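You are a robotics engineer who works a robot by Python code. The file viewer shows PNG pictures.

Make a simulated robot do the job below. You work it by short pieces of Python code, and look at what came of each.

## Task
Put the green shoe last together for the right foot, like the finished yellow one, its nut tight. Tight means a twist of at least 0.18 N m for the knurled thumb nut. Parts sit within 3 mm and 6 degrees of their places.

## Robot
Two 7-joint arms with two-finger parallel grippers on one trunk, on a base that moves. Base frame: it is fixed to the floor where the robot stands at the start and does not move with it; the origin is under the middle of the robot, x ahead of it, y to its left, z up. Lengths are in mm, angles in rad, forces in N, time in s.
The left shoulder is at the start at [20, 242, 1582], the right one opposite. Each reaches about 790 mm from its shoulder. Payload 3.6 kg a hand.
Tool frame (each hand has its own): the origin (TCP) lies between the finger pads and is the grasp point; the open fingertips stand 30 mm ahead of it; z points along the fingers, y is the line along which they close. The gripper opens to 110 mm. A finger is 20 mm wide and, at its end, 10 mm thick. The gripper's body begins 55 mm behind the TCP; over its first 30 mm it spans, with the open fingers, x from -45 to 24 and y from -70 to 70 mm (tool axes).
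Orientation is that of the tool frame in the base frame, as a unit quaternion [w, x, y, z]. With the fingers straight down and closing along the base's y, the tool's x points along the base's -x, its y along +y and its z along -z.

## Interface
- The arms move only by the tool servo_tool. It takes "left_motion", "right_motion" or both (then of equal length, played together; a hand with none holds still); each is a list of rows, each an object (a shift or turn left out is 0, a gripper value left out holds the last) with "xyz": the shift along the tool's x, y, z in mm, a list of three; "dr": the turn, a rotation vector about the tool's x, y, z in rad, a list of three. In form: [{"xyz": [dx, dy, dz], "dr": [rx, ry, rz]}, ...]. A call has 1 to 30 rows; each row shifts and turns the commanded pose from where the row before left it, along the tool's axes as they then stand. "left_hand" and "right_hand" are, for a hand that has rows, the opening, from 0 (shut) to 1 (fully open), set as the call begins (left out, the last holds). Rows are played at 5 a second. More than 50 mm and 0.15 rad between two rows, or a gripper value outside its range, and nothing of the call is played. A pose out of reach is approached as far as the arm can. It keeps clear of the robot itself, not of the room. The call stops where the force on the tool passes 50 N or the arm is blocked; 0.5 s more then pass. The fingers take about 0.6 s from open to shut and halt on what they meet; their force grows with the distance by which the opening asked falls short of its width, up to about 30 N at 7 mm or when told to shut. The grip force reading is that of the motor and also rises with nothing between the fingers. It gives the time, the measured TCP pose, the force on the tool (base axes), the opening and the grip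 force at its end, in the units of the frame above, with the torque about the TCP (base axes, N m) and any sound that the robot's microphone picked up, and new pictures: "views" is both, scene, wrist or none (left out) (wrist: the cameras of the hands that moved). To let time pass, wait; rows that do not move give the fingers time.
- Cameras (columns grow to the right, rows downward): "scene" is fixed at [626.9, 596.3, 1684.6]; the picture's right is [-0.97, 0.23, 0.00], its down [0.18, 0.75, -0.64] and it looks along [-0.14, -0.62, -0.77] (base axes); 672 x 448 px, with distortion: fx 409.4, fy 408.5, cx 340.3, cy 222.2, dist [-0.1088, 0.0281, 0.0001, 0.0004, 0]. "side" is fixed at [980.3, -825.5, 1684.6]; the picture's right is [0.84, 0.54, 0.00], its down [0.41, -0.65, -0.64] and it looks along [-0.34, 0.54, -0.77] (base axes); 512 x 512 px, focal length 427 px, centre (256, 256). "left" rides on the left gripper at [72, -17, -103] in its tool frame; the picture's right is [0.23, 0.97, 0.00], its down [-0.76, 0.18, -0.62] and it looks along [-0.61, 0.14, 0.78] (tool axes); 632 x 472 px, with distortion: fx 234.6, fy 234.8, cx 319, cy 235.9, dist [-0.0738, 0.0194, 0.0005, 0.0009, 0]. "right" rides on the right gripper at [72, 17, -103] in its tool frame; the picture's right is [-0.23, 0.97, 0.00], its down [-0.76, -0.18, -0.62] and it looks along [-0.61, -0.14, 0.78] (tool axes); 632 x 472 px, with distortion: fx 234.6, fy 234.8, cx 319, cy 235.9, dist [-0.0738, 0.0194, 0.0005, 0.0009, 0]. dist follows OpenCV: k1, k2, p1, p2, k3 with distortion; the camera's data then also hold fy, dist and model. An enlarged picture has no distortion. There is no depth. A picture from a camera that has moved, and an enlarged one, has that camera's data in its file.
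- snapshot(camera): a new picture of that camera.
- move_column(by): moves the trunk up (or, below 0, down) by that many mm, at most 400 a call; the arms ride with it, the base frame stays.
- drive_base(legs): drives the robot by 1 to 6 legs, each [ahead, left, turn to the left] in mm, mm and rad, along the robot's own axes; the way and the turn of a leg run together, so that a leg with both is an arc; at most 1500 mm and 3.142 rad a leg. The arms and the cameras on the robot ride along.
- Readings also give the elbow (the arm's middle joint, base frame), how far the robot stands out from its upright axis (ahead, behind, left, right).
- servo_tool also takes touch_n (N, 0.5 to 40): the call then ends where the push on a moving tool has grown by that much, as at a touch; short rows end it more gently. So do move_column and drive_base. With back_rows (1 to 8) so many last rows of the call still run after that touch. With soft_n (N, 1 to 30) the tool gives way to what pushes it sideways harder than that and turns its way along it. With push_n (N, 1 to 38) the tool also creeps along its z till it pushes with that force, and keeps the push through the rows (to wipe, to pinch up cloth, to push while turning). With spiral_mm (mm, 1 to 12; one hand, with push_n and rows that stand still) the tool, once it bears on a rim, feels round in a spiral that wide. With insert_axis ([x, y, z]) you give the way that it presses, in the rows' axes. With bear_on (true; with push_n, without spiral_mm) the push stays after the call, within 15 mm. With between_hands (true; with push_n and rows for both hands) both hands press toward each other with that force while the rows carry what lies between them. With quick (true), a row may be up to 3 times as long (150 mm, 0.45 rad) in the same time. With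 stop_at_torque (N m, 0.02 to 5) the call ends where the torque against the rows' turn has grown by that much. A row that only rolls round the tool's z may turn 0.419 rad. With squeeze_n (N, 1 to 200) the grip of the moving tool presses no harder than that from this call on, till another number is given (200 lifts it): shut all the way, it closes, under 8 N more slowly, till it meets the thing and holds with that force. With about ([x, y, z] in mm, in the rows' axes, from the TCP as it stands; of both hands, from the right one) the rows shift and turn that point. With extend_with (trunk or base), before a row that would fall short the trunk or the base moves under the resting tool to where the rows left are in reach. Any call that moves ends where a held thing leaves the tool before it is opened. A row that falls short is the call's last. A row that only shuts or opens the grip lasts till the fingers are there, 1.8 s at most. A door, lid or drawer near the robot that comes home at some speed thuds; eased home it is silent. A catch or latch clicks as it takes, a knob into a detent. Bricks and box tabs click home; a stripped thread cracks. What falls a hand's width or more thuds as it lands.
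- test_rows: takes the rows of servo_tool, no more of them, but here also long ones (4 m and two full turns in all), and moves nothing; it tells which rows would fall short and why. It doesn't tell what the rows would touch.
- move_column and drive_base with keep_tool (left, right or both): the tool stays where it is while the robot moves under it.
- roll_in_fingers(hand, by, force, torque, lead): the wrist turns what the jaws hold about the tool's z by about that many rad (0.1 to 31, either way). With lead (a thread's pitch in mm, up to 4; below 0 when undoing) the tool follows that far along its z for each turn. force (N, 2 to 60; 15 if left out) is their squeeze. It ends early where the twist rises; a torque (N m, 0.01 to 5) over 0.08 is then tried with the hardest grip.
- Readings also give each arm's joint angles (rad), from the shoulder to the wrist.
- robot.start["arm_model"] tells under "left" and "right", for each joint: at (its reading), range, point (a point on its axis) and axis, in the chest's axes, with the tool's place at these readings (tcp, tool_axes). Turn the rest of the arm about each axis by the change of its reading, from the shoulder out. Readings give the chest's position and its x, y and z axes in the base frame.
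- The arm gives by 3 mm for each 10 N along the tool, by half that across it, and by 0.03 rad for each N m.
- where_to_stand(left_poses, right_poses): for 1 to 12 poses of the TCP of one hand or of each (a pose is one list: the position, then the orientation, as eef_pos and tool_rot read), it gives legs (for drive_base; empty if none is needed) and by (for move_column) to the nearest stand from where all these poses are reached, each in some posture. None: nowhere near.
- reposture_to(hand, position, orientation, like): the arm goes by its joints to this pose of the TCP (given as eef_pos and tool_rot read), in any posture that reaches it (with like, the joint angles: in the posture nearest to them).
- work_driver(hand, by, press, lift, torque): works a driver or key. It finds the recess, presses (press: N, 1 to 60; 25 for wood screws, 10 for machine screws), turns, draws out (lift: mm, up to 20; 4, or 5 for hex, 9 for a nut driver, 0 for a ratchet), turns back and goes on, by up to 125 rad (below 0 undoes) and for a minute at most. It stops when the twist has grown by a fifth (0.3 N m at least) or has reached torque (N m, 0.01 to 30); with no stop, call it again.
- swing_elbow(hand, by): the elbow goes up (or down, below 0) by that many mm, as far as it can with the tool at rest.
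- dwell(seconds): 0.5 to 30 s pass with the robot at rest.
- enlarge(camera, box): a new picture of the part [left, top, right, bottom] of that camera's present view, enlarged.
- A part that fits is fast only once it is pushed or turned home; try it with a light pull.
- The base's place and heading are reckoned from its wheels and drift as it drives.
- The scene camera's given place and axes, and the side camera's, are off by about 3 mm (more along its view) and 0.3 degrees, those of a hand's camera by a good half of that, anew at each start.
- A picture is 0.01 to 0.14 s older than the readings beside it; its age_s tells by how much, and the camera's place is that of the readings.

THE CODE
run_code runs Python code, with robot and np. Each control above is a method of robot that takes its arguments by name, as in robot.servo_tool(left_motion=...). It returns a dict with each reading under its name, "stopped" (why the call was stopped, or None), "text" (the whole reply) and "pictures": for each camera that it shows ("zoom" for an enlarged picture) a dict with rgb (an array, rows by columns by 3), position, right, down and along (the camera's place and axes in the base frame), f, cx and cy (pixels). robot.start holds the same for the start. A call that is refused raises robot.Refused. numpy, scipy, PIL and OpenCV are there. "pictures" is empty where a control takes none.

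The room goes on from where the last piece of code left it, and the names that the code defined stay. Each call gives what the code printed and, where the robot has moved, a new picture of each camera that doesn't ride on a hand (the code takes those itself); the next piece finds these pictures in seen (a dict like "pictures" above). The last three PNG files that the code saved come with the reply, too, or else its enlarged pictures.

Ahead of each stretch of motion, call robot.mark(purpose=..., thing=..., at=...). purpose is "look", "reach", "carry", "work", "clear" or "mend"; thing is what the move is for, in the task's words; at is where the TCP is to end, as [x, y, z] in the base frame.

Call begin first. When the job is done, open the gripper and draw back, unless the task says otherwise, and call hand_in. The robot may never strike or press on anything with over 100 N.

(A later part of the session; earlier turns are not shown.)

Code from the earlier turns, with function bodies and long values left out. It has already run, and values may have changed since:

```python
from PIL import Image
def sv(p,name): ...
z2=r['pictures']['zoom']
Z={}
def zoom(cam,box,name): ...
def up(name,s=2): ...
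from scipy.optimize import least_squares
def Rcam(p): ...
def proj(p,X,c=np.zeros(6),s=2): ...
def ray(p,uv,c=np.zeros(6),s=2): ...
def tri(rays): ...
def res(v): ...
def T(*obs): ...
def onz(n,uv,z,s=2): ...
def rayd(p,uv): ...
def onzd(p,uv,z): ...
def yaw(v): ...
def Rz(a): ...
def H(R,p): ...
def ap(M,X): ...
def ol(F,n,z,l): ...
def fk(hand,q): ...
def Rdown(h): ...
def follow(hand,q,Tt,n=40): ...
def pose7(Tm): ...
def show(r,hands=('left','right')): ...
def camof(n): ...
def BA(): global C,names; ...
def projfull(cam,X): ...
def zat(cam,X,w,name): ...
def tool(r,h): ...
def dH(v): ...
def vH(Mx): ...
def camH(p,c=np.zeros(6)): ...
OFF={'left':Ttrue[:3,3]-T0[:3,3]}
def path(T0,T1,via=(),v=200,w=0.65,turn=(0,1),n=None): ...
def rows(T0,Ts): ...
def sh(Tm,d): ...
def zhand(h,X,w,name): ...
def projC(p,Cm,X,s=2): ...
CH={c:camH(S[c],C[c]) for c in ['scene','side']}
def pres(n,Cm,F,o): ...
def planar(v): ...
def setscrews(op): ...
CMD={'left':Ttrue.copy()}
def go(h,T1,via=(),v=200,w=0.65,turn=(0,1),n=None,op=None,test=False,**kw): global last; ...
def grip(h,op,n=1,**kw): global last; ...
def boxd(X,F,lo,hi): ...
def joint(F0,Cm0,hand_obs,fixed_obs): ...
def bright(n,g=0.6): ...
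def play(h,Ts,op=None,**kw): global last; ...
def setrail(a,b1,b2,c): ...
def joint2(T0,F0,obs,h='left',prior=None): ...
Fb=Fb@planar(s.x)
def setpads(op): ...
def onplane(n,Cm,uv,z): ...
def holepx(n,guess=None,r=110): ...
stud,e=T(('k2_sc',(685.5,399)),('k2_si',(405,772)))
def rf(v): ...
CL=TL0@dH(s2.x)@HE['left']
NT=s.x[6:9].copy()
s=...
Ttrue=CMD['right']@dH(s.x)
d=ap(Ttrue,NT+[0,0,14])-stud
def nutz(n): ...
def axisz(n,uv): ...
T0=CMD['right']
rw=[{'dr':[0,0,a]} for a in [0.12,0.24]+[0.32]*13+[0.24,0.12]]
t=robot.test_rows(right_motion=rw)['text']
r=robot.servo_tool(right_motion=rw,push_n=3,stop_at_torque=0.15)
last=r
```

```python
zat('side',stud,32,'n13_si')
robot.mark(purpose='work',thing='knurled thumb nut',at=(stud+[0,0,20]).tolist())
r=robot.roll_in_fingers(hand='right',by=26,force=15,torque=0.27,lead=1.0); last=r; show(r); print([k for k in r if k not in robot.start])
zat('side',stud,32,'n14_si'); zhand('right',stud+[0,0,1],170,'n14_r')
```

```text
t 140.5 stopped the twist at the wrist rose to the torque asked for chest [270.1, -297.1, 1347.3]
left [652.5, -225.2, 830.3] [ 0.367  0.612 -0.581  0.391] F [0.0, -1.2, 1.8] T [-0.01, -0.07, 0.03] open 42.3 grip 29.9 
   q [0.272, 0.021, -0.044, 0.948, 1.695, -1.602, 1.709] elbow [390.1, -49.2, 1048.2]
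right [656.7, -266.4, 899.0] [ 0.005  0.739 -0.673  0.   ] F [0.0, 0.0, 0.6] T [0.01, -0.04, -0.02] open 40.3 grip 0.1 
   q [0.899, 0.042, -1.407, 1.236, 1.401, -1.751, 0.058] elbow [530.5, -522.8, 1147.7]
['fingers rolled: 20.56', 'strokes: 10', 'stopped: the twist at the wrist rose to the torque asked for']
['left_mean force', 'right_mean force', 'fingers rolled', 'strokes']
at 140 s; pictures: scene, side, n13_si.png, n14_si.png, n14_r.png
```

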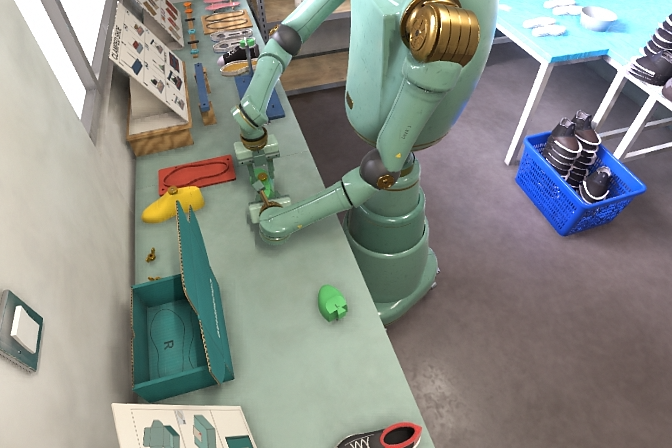

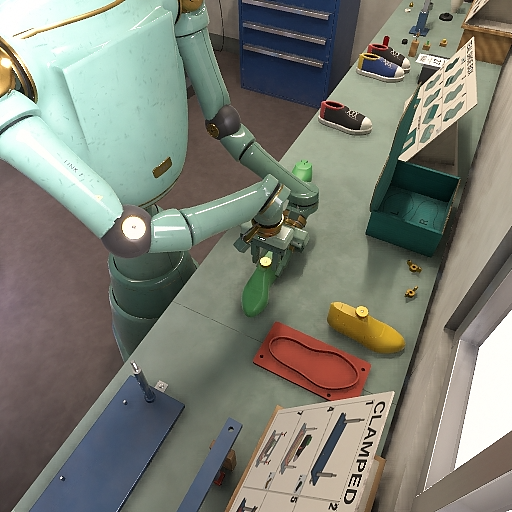

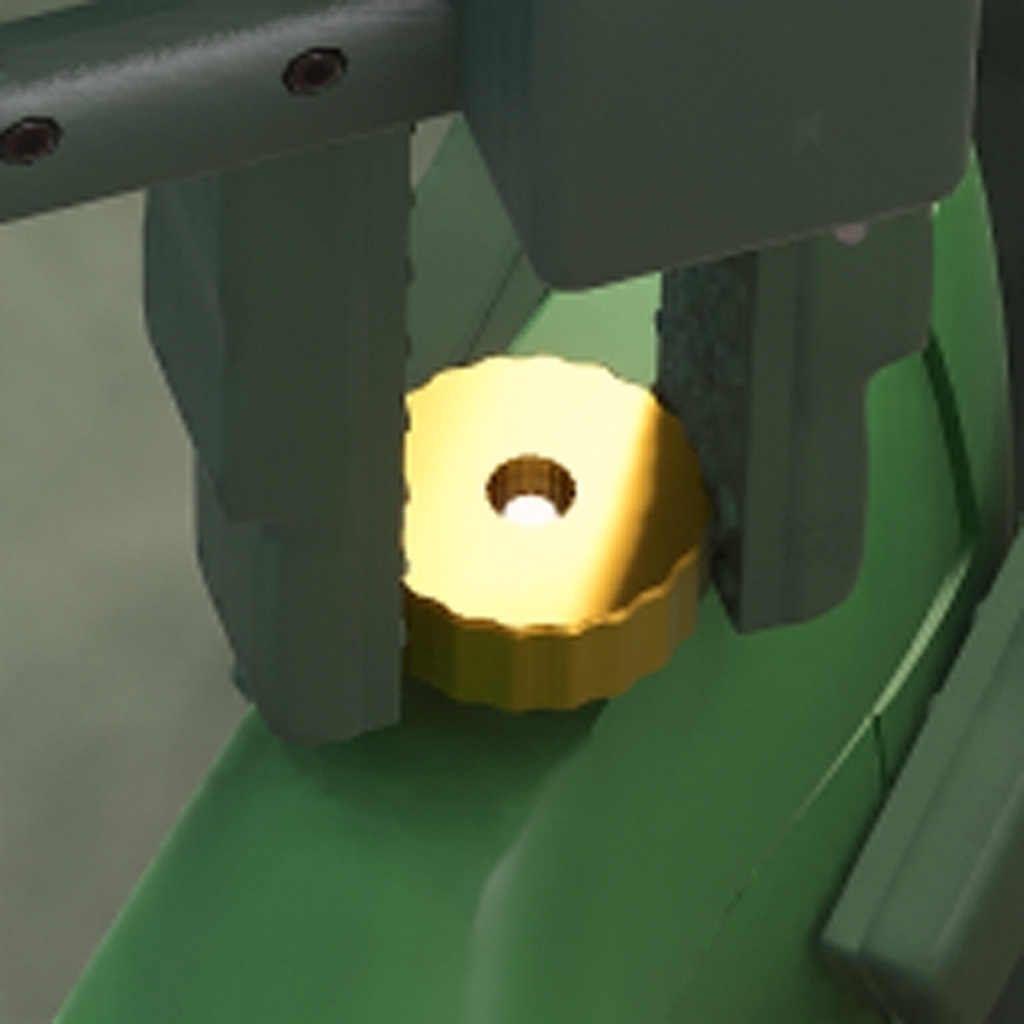

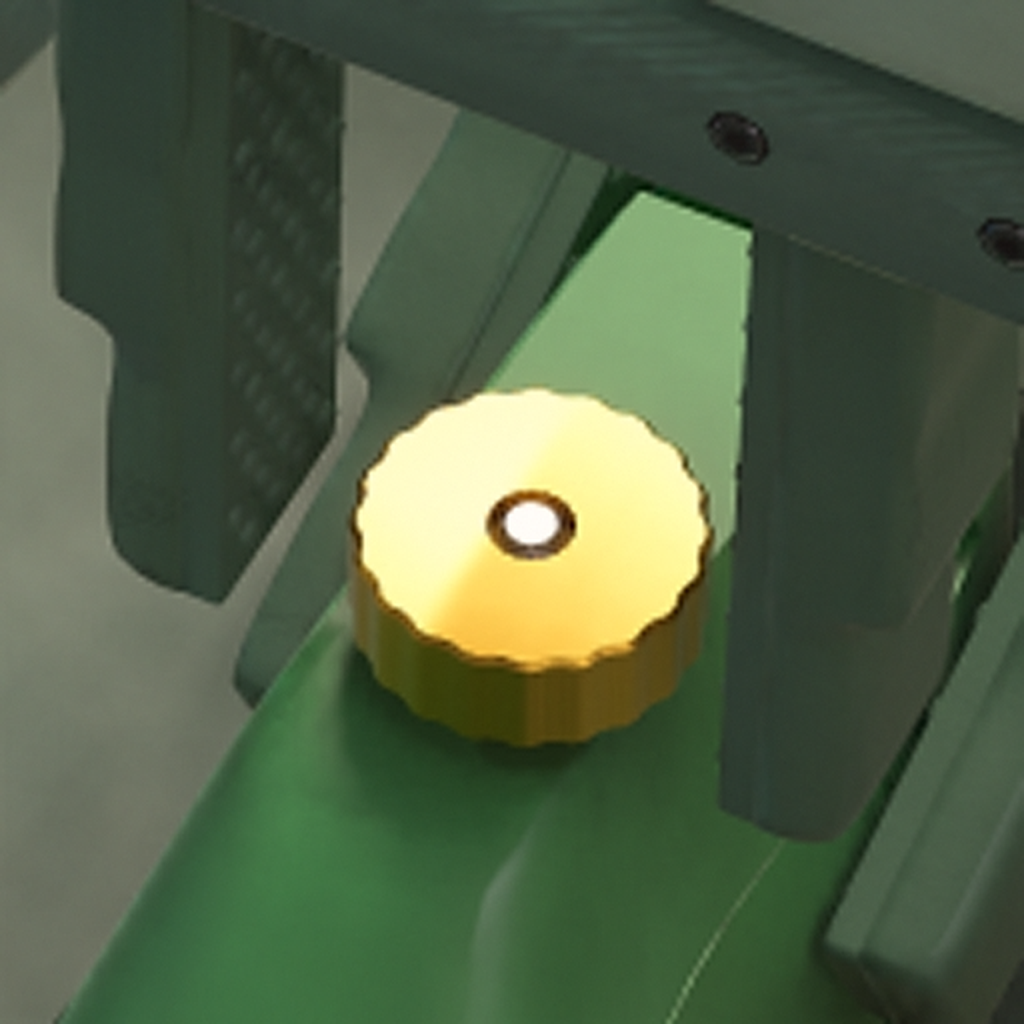

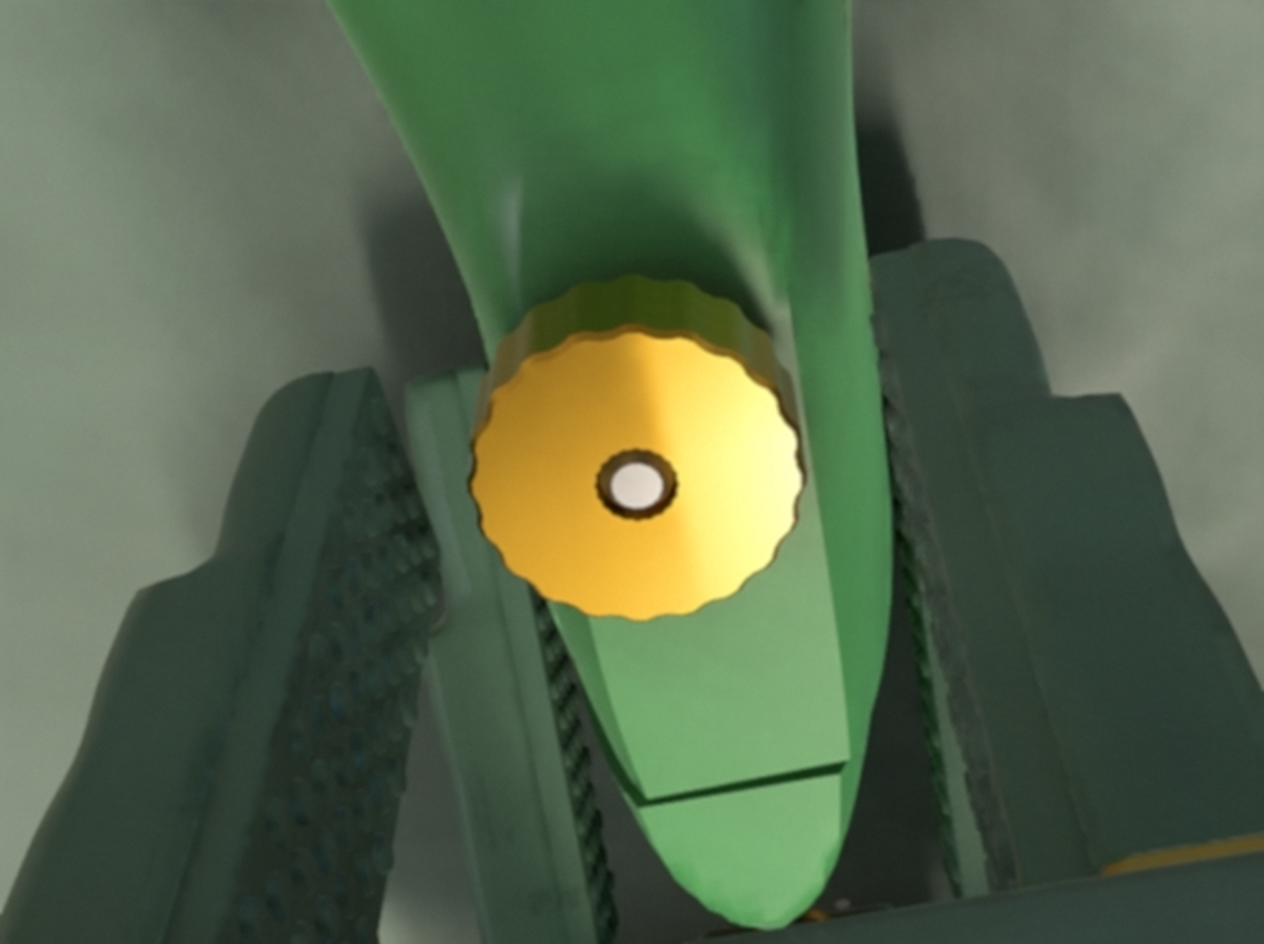

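```python
CMD['right']=sh(tool(last,'right'),OFF['right']); CMD['left']=sh(tool(last,'left'),OFF['left'])
p0=CMD['right'][:3,3]; TR=sh(CMD['right'],[-70,-120,130]); Ts=path(CMD['right'],TR,via=[p0+[0,0,50],p0+[0,0,95]],v=170); rw=rows(CMD['right'],Ts)
t=robot.test_rows(right_motion=rw)['text']; print(t)
TL=sh(CMD['left'],[-10,115,90]); pl=CMD['left'][:3,3]
assert 'every row is in reach' in t
robot.mark(purpose='clear',thing='knurled thumb nut',at=TR[:3,3].tolist())
r=robot.servo_tool(right_motion=rw,left_motion=[{}]*len(rw),left_hand=75/110,right_hand=75/110); last=r; show(r)
assert not r['stopped'] and r['left_opening']>70
robot.mark(purpose='clear',thing='green shoe last',at=TL[:3,3].tolist())
go('left',TL,via=[pl+[-3,55,30]],v=150)
zat('scene',ap(Fb,[5,0,5]),78,'e_sc'); zat('side',ap(Fb,[18,0,0]),80,'e_si'); zhand('left',ap(Fb,[-10,0,10]),190,'e_l')
```

```text
every row is in reach
t 142.6 stopped None chest [270.0, -297.5, 1347.3]
left [652.0, -225.1, 830.4] [ 0.367  0.613 -0.58   0.391] F [0.1, 0.0, 0.3] T [-0.01, 0.01, -0.01] open 75.3 grip 0.2 
   q [0.271, 0.021, -0.044, 0.951, 1.696, -1.602, 1.71] elbow [386.3, -48.9, 1049.9]
right [585.8, -387.1, 1029.9] [ 0.004  0.74  -0.673 -0.001] F [-0.8, 0.0, 1.0] T [0.0, -0.03, 0.01] open 75.1 grip 0.1 
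   q [1.075, 0.538, -1.424, 2.077, 1.801, -2.058, 0.517] elbow [535.8, -673.1, 1203.8]
["left joints allow a turn about the tool's z of: [4.712, -1.222]", "right joints allow a turn about the tool's z of: [2.443, -3.84]"]
t 144.3 stopped None chest [270.0, -297.1, 1347.5]
left [641.3, -110.1, 922.3] [ 0.367  0.613 -0.581  0.391] F [0.5, 0.7, 0.3] T [0.02, 0.0, 0.0] open 75.3 grip 0.0 
   q [0.148, 0.293, -0.003, 1.379, 2.018, -1.862, 2.086] elbow [346.0, 38.7, 1051.3]
["left joints allow a turn about the tool's z of: [4.887, -1.571]"]
   rows 7 reading - aim [-1.2  0.1  2. ] [ 0.04 -0.04 -0.07]
at 144 s; pictures: scene, side, e_sc.png, e_si.png, e_l.png
```

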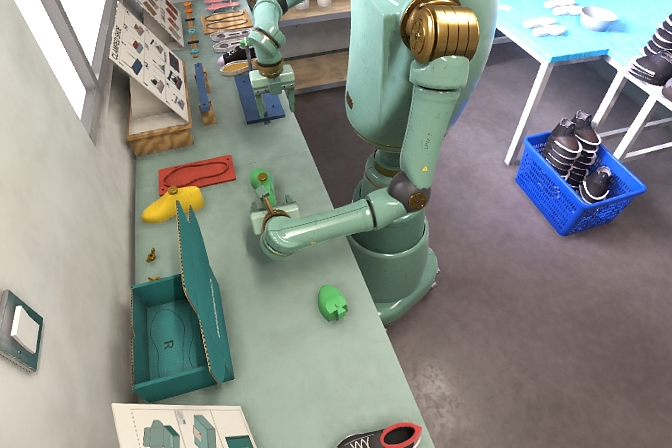

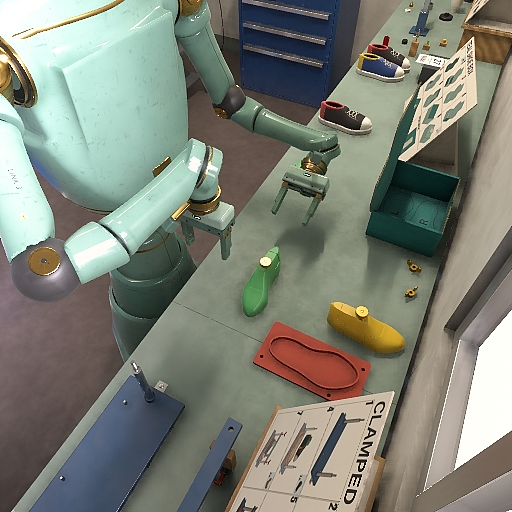

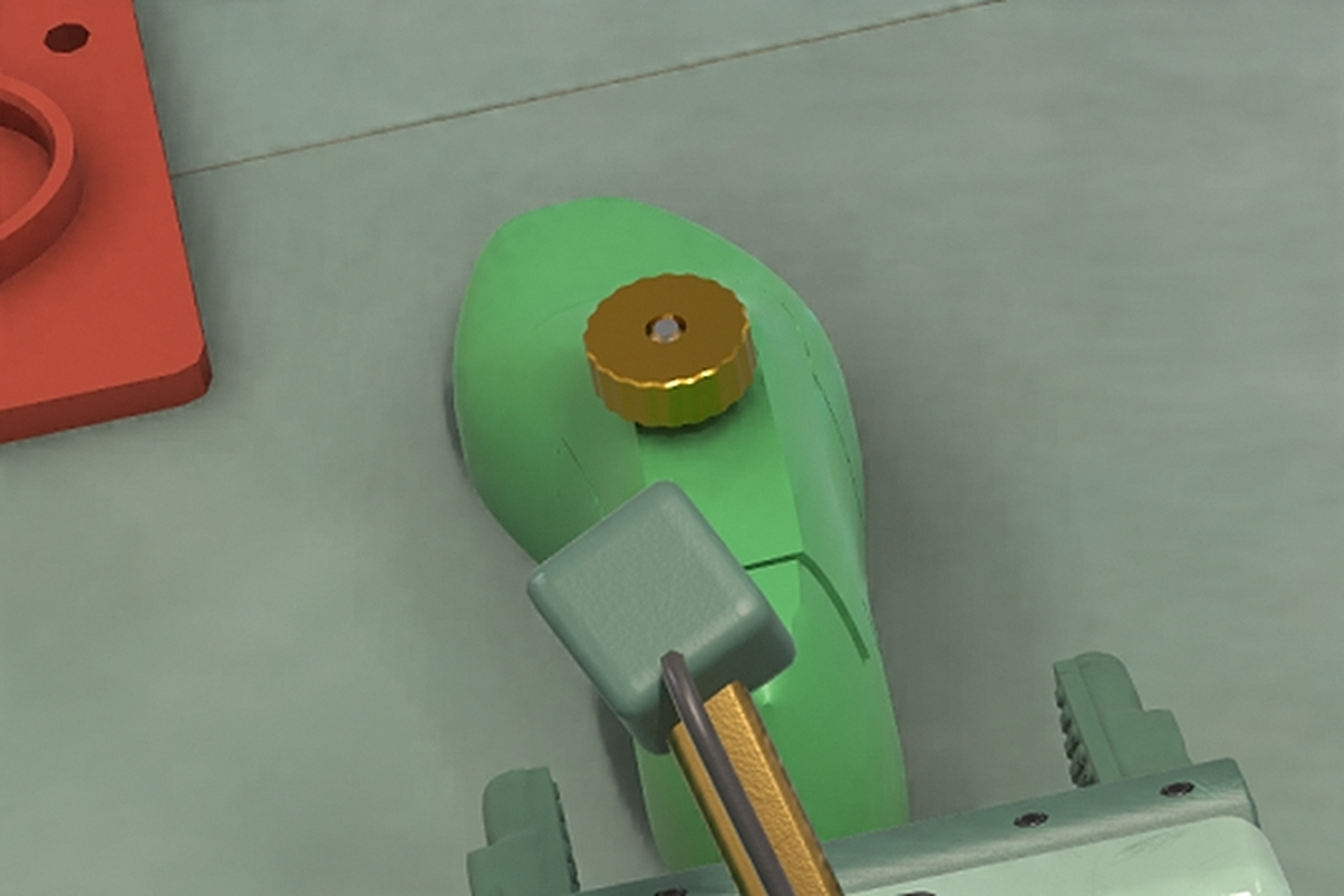

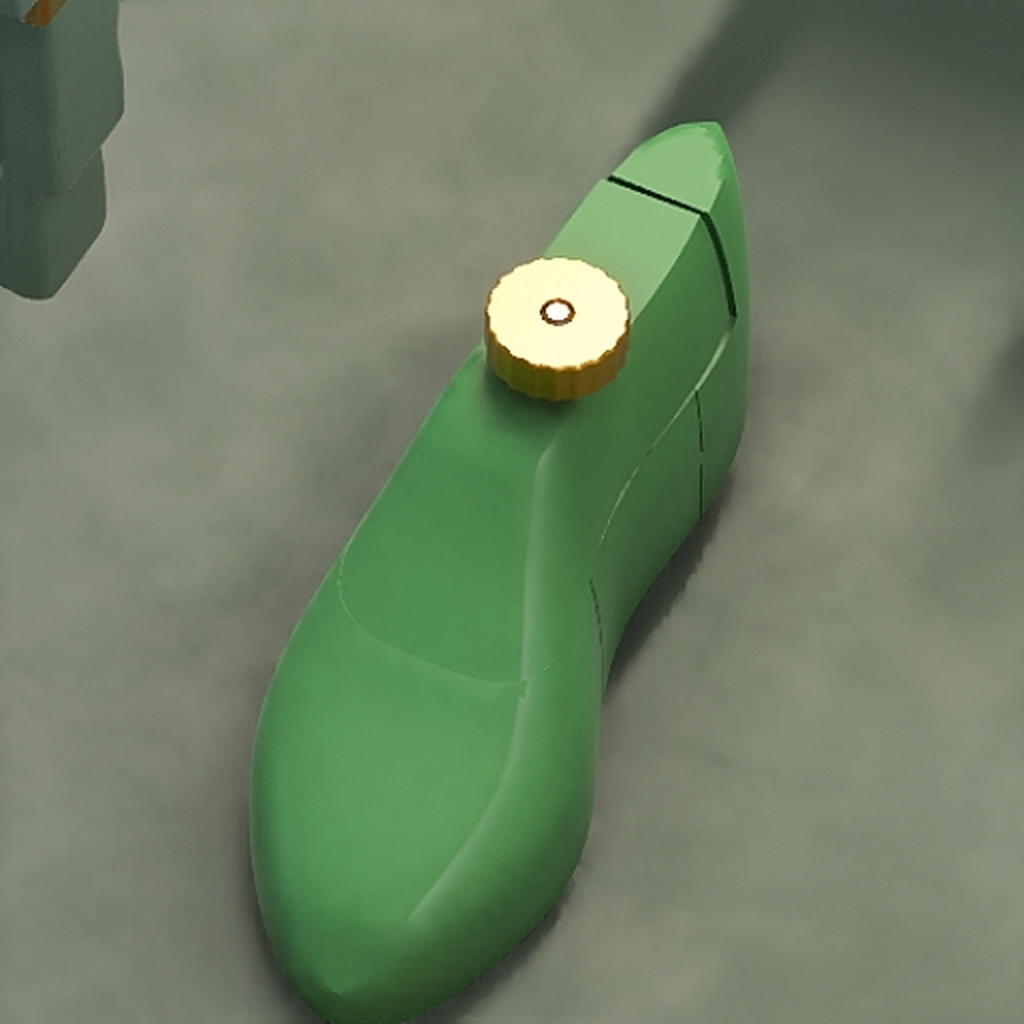

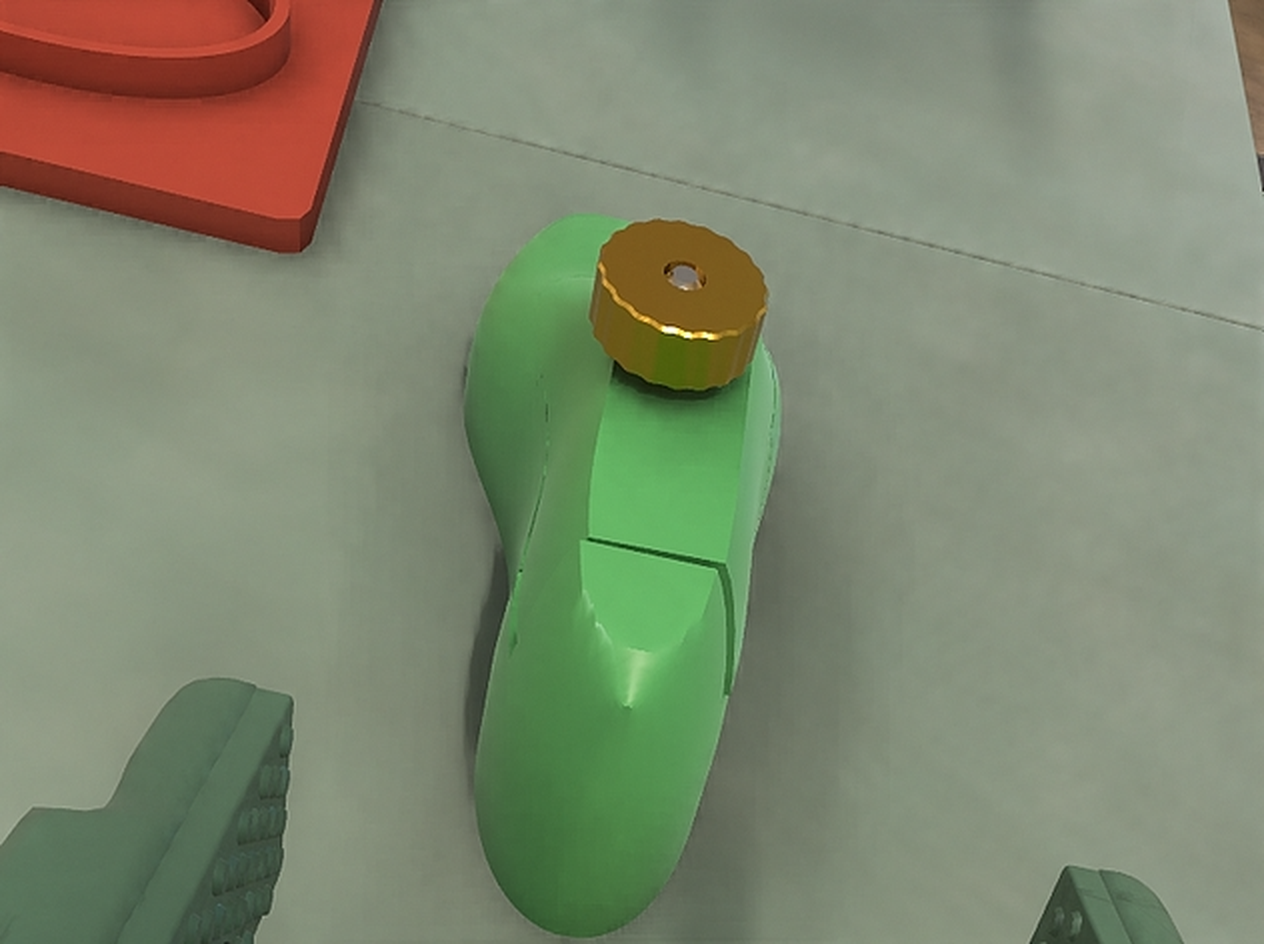

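```python
print('nut top',T(('e_sc',(665.5,328)),('e_si',(557.5,312))),'yellow nut top',T(('yel_sc',(649,204)),('yel_si',(467,300))))
a=T(('e_sc',(802,552)),('e_si',(605,181)))[0]; b=T(('e_sc',(798,558)),('e_si',(611,176)))[0]; print('cover-heel seam',Fb[:3,:3].T@(a-b))
for n,old,box in [('L toe',z2,[240,275,420,405])]:
    p=robot.enlarge(camera='scene',box=box)['pictures']['zoom']; m=lambda a:np.argwhere((a[:190,270:430,1].astype(int)-a[:190,270:430,2])>45).mean(0); print(n,m(old['rgb']),m(p['rgb']))
p=robot.enlarge(camera='scene',box=[170,45,305,135])['pictures']['zoom']; q=robot.enlarge(camera='side',box=[110,350,270,510])['pictures']['zoom']; y=robot.enlarge(camera='side',box=[315,245,435,365])['pictures']['zoom']
Image.fromarray(np.vstack([np.hstack([Z['s_n']['rgb'],q['rgb']]),np.hstack([Z['s_y']['rgb'],y['rgb']])])).save('cmp.png')
```

```text
nut top (array([ 654.98, -269.31,  883.98]), [0.09, 0.09]) yellow nut top (array([ 907.86, -275.69,  884.32]), [0.03, 0.03])
cover-heel seam [ 1.42 -0.78 -0.33]
L toe [89.58 72.77] [89.95 73.22]
at 144 s; pictures: cmp.png
```

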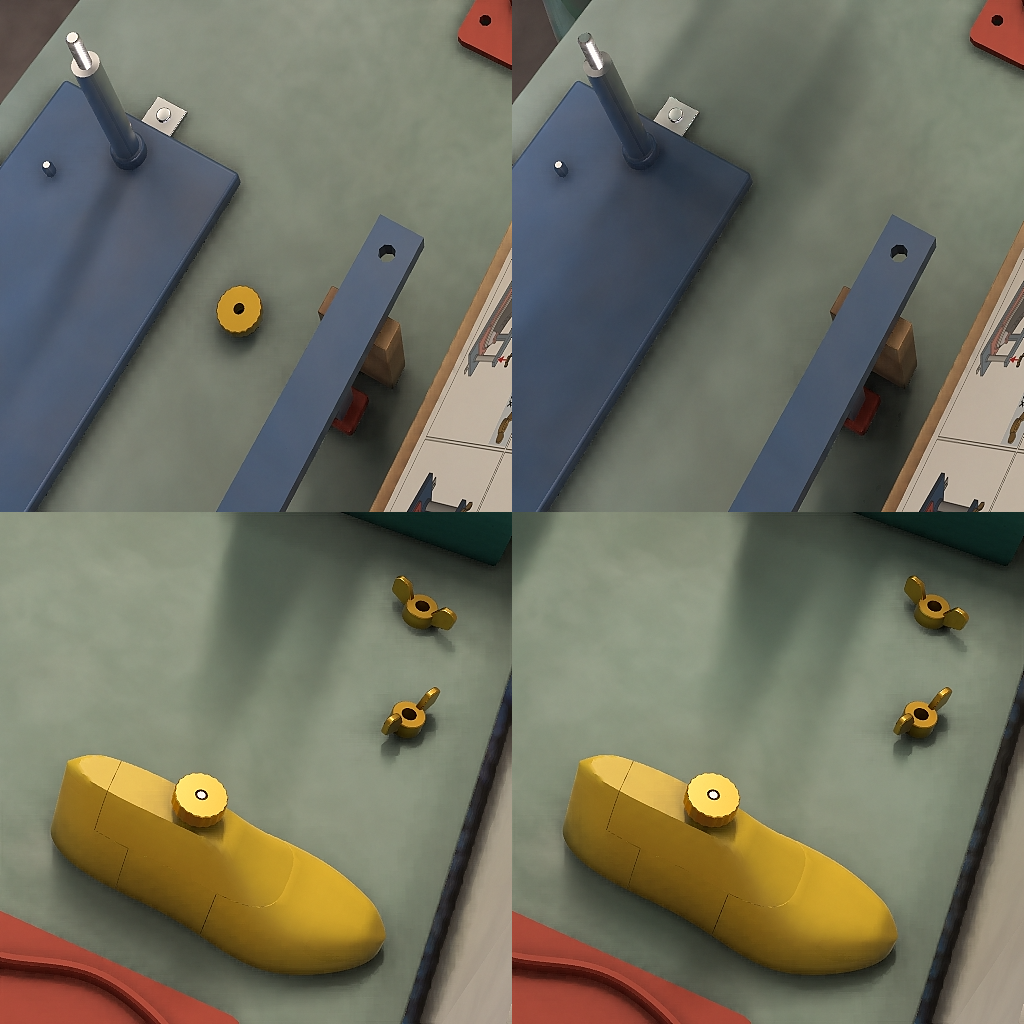

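Request:
hand_in()

```text
Handed in.
```

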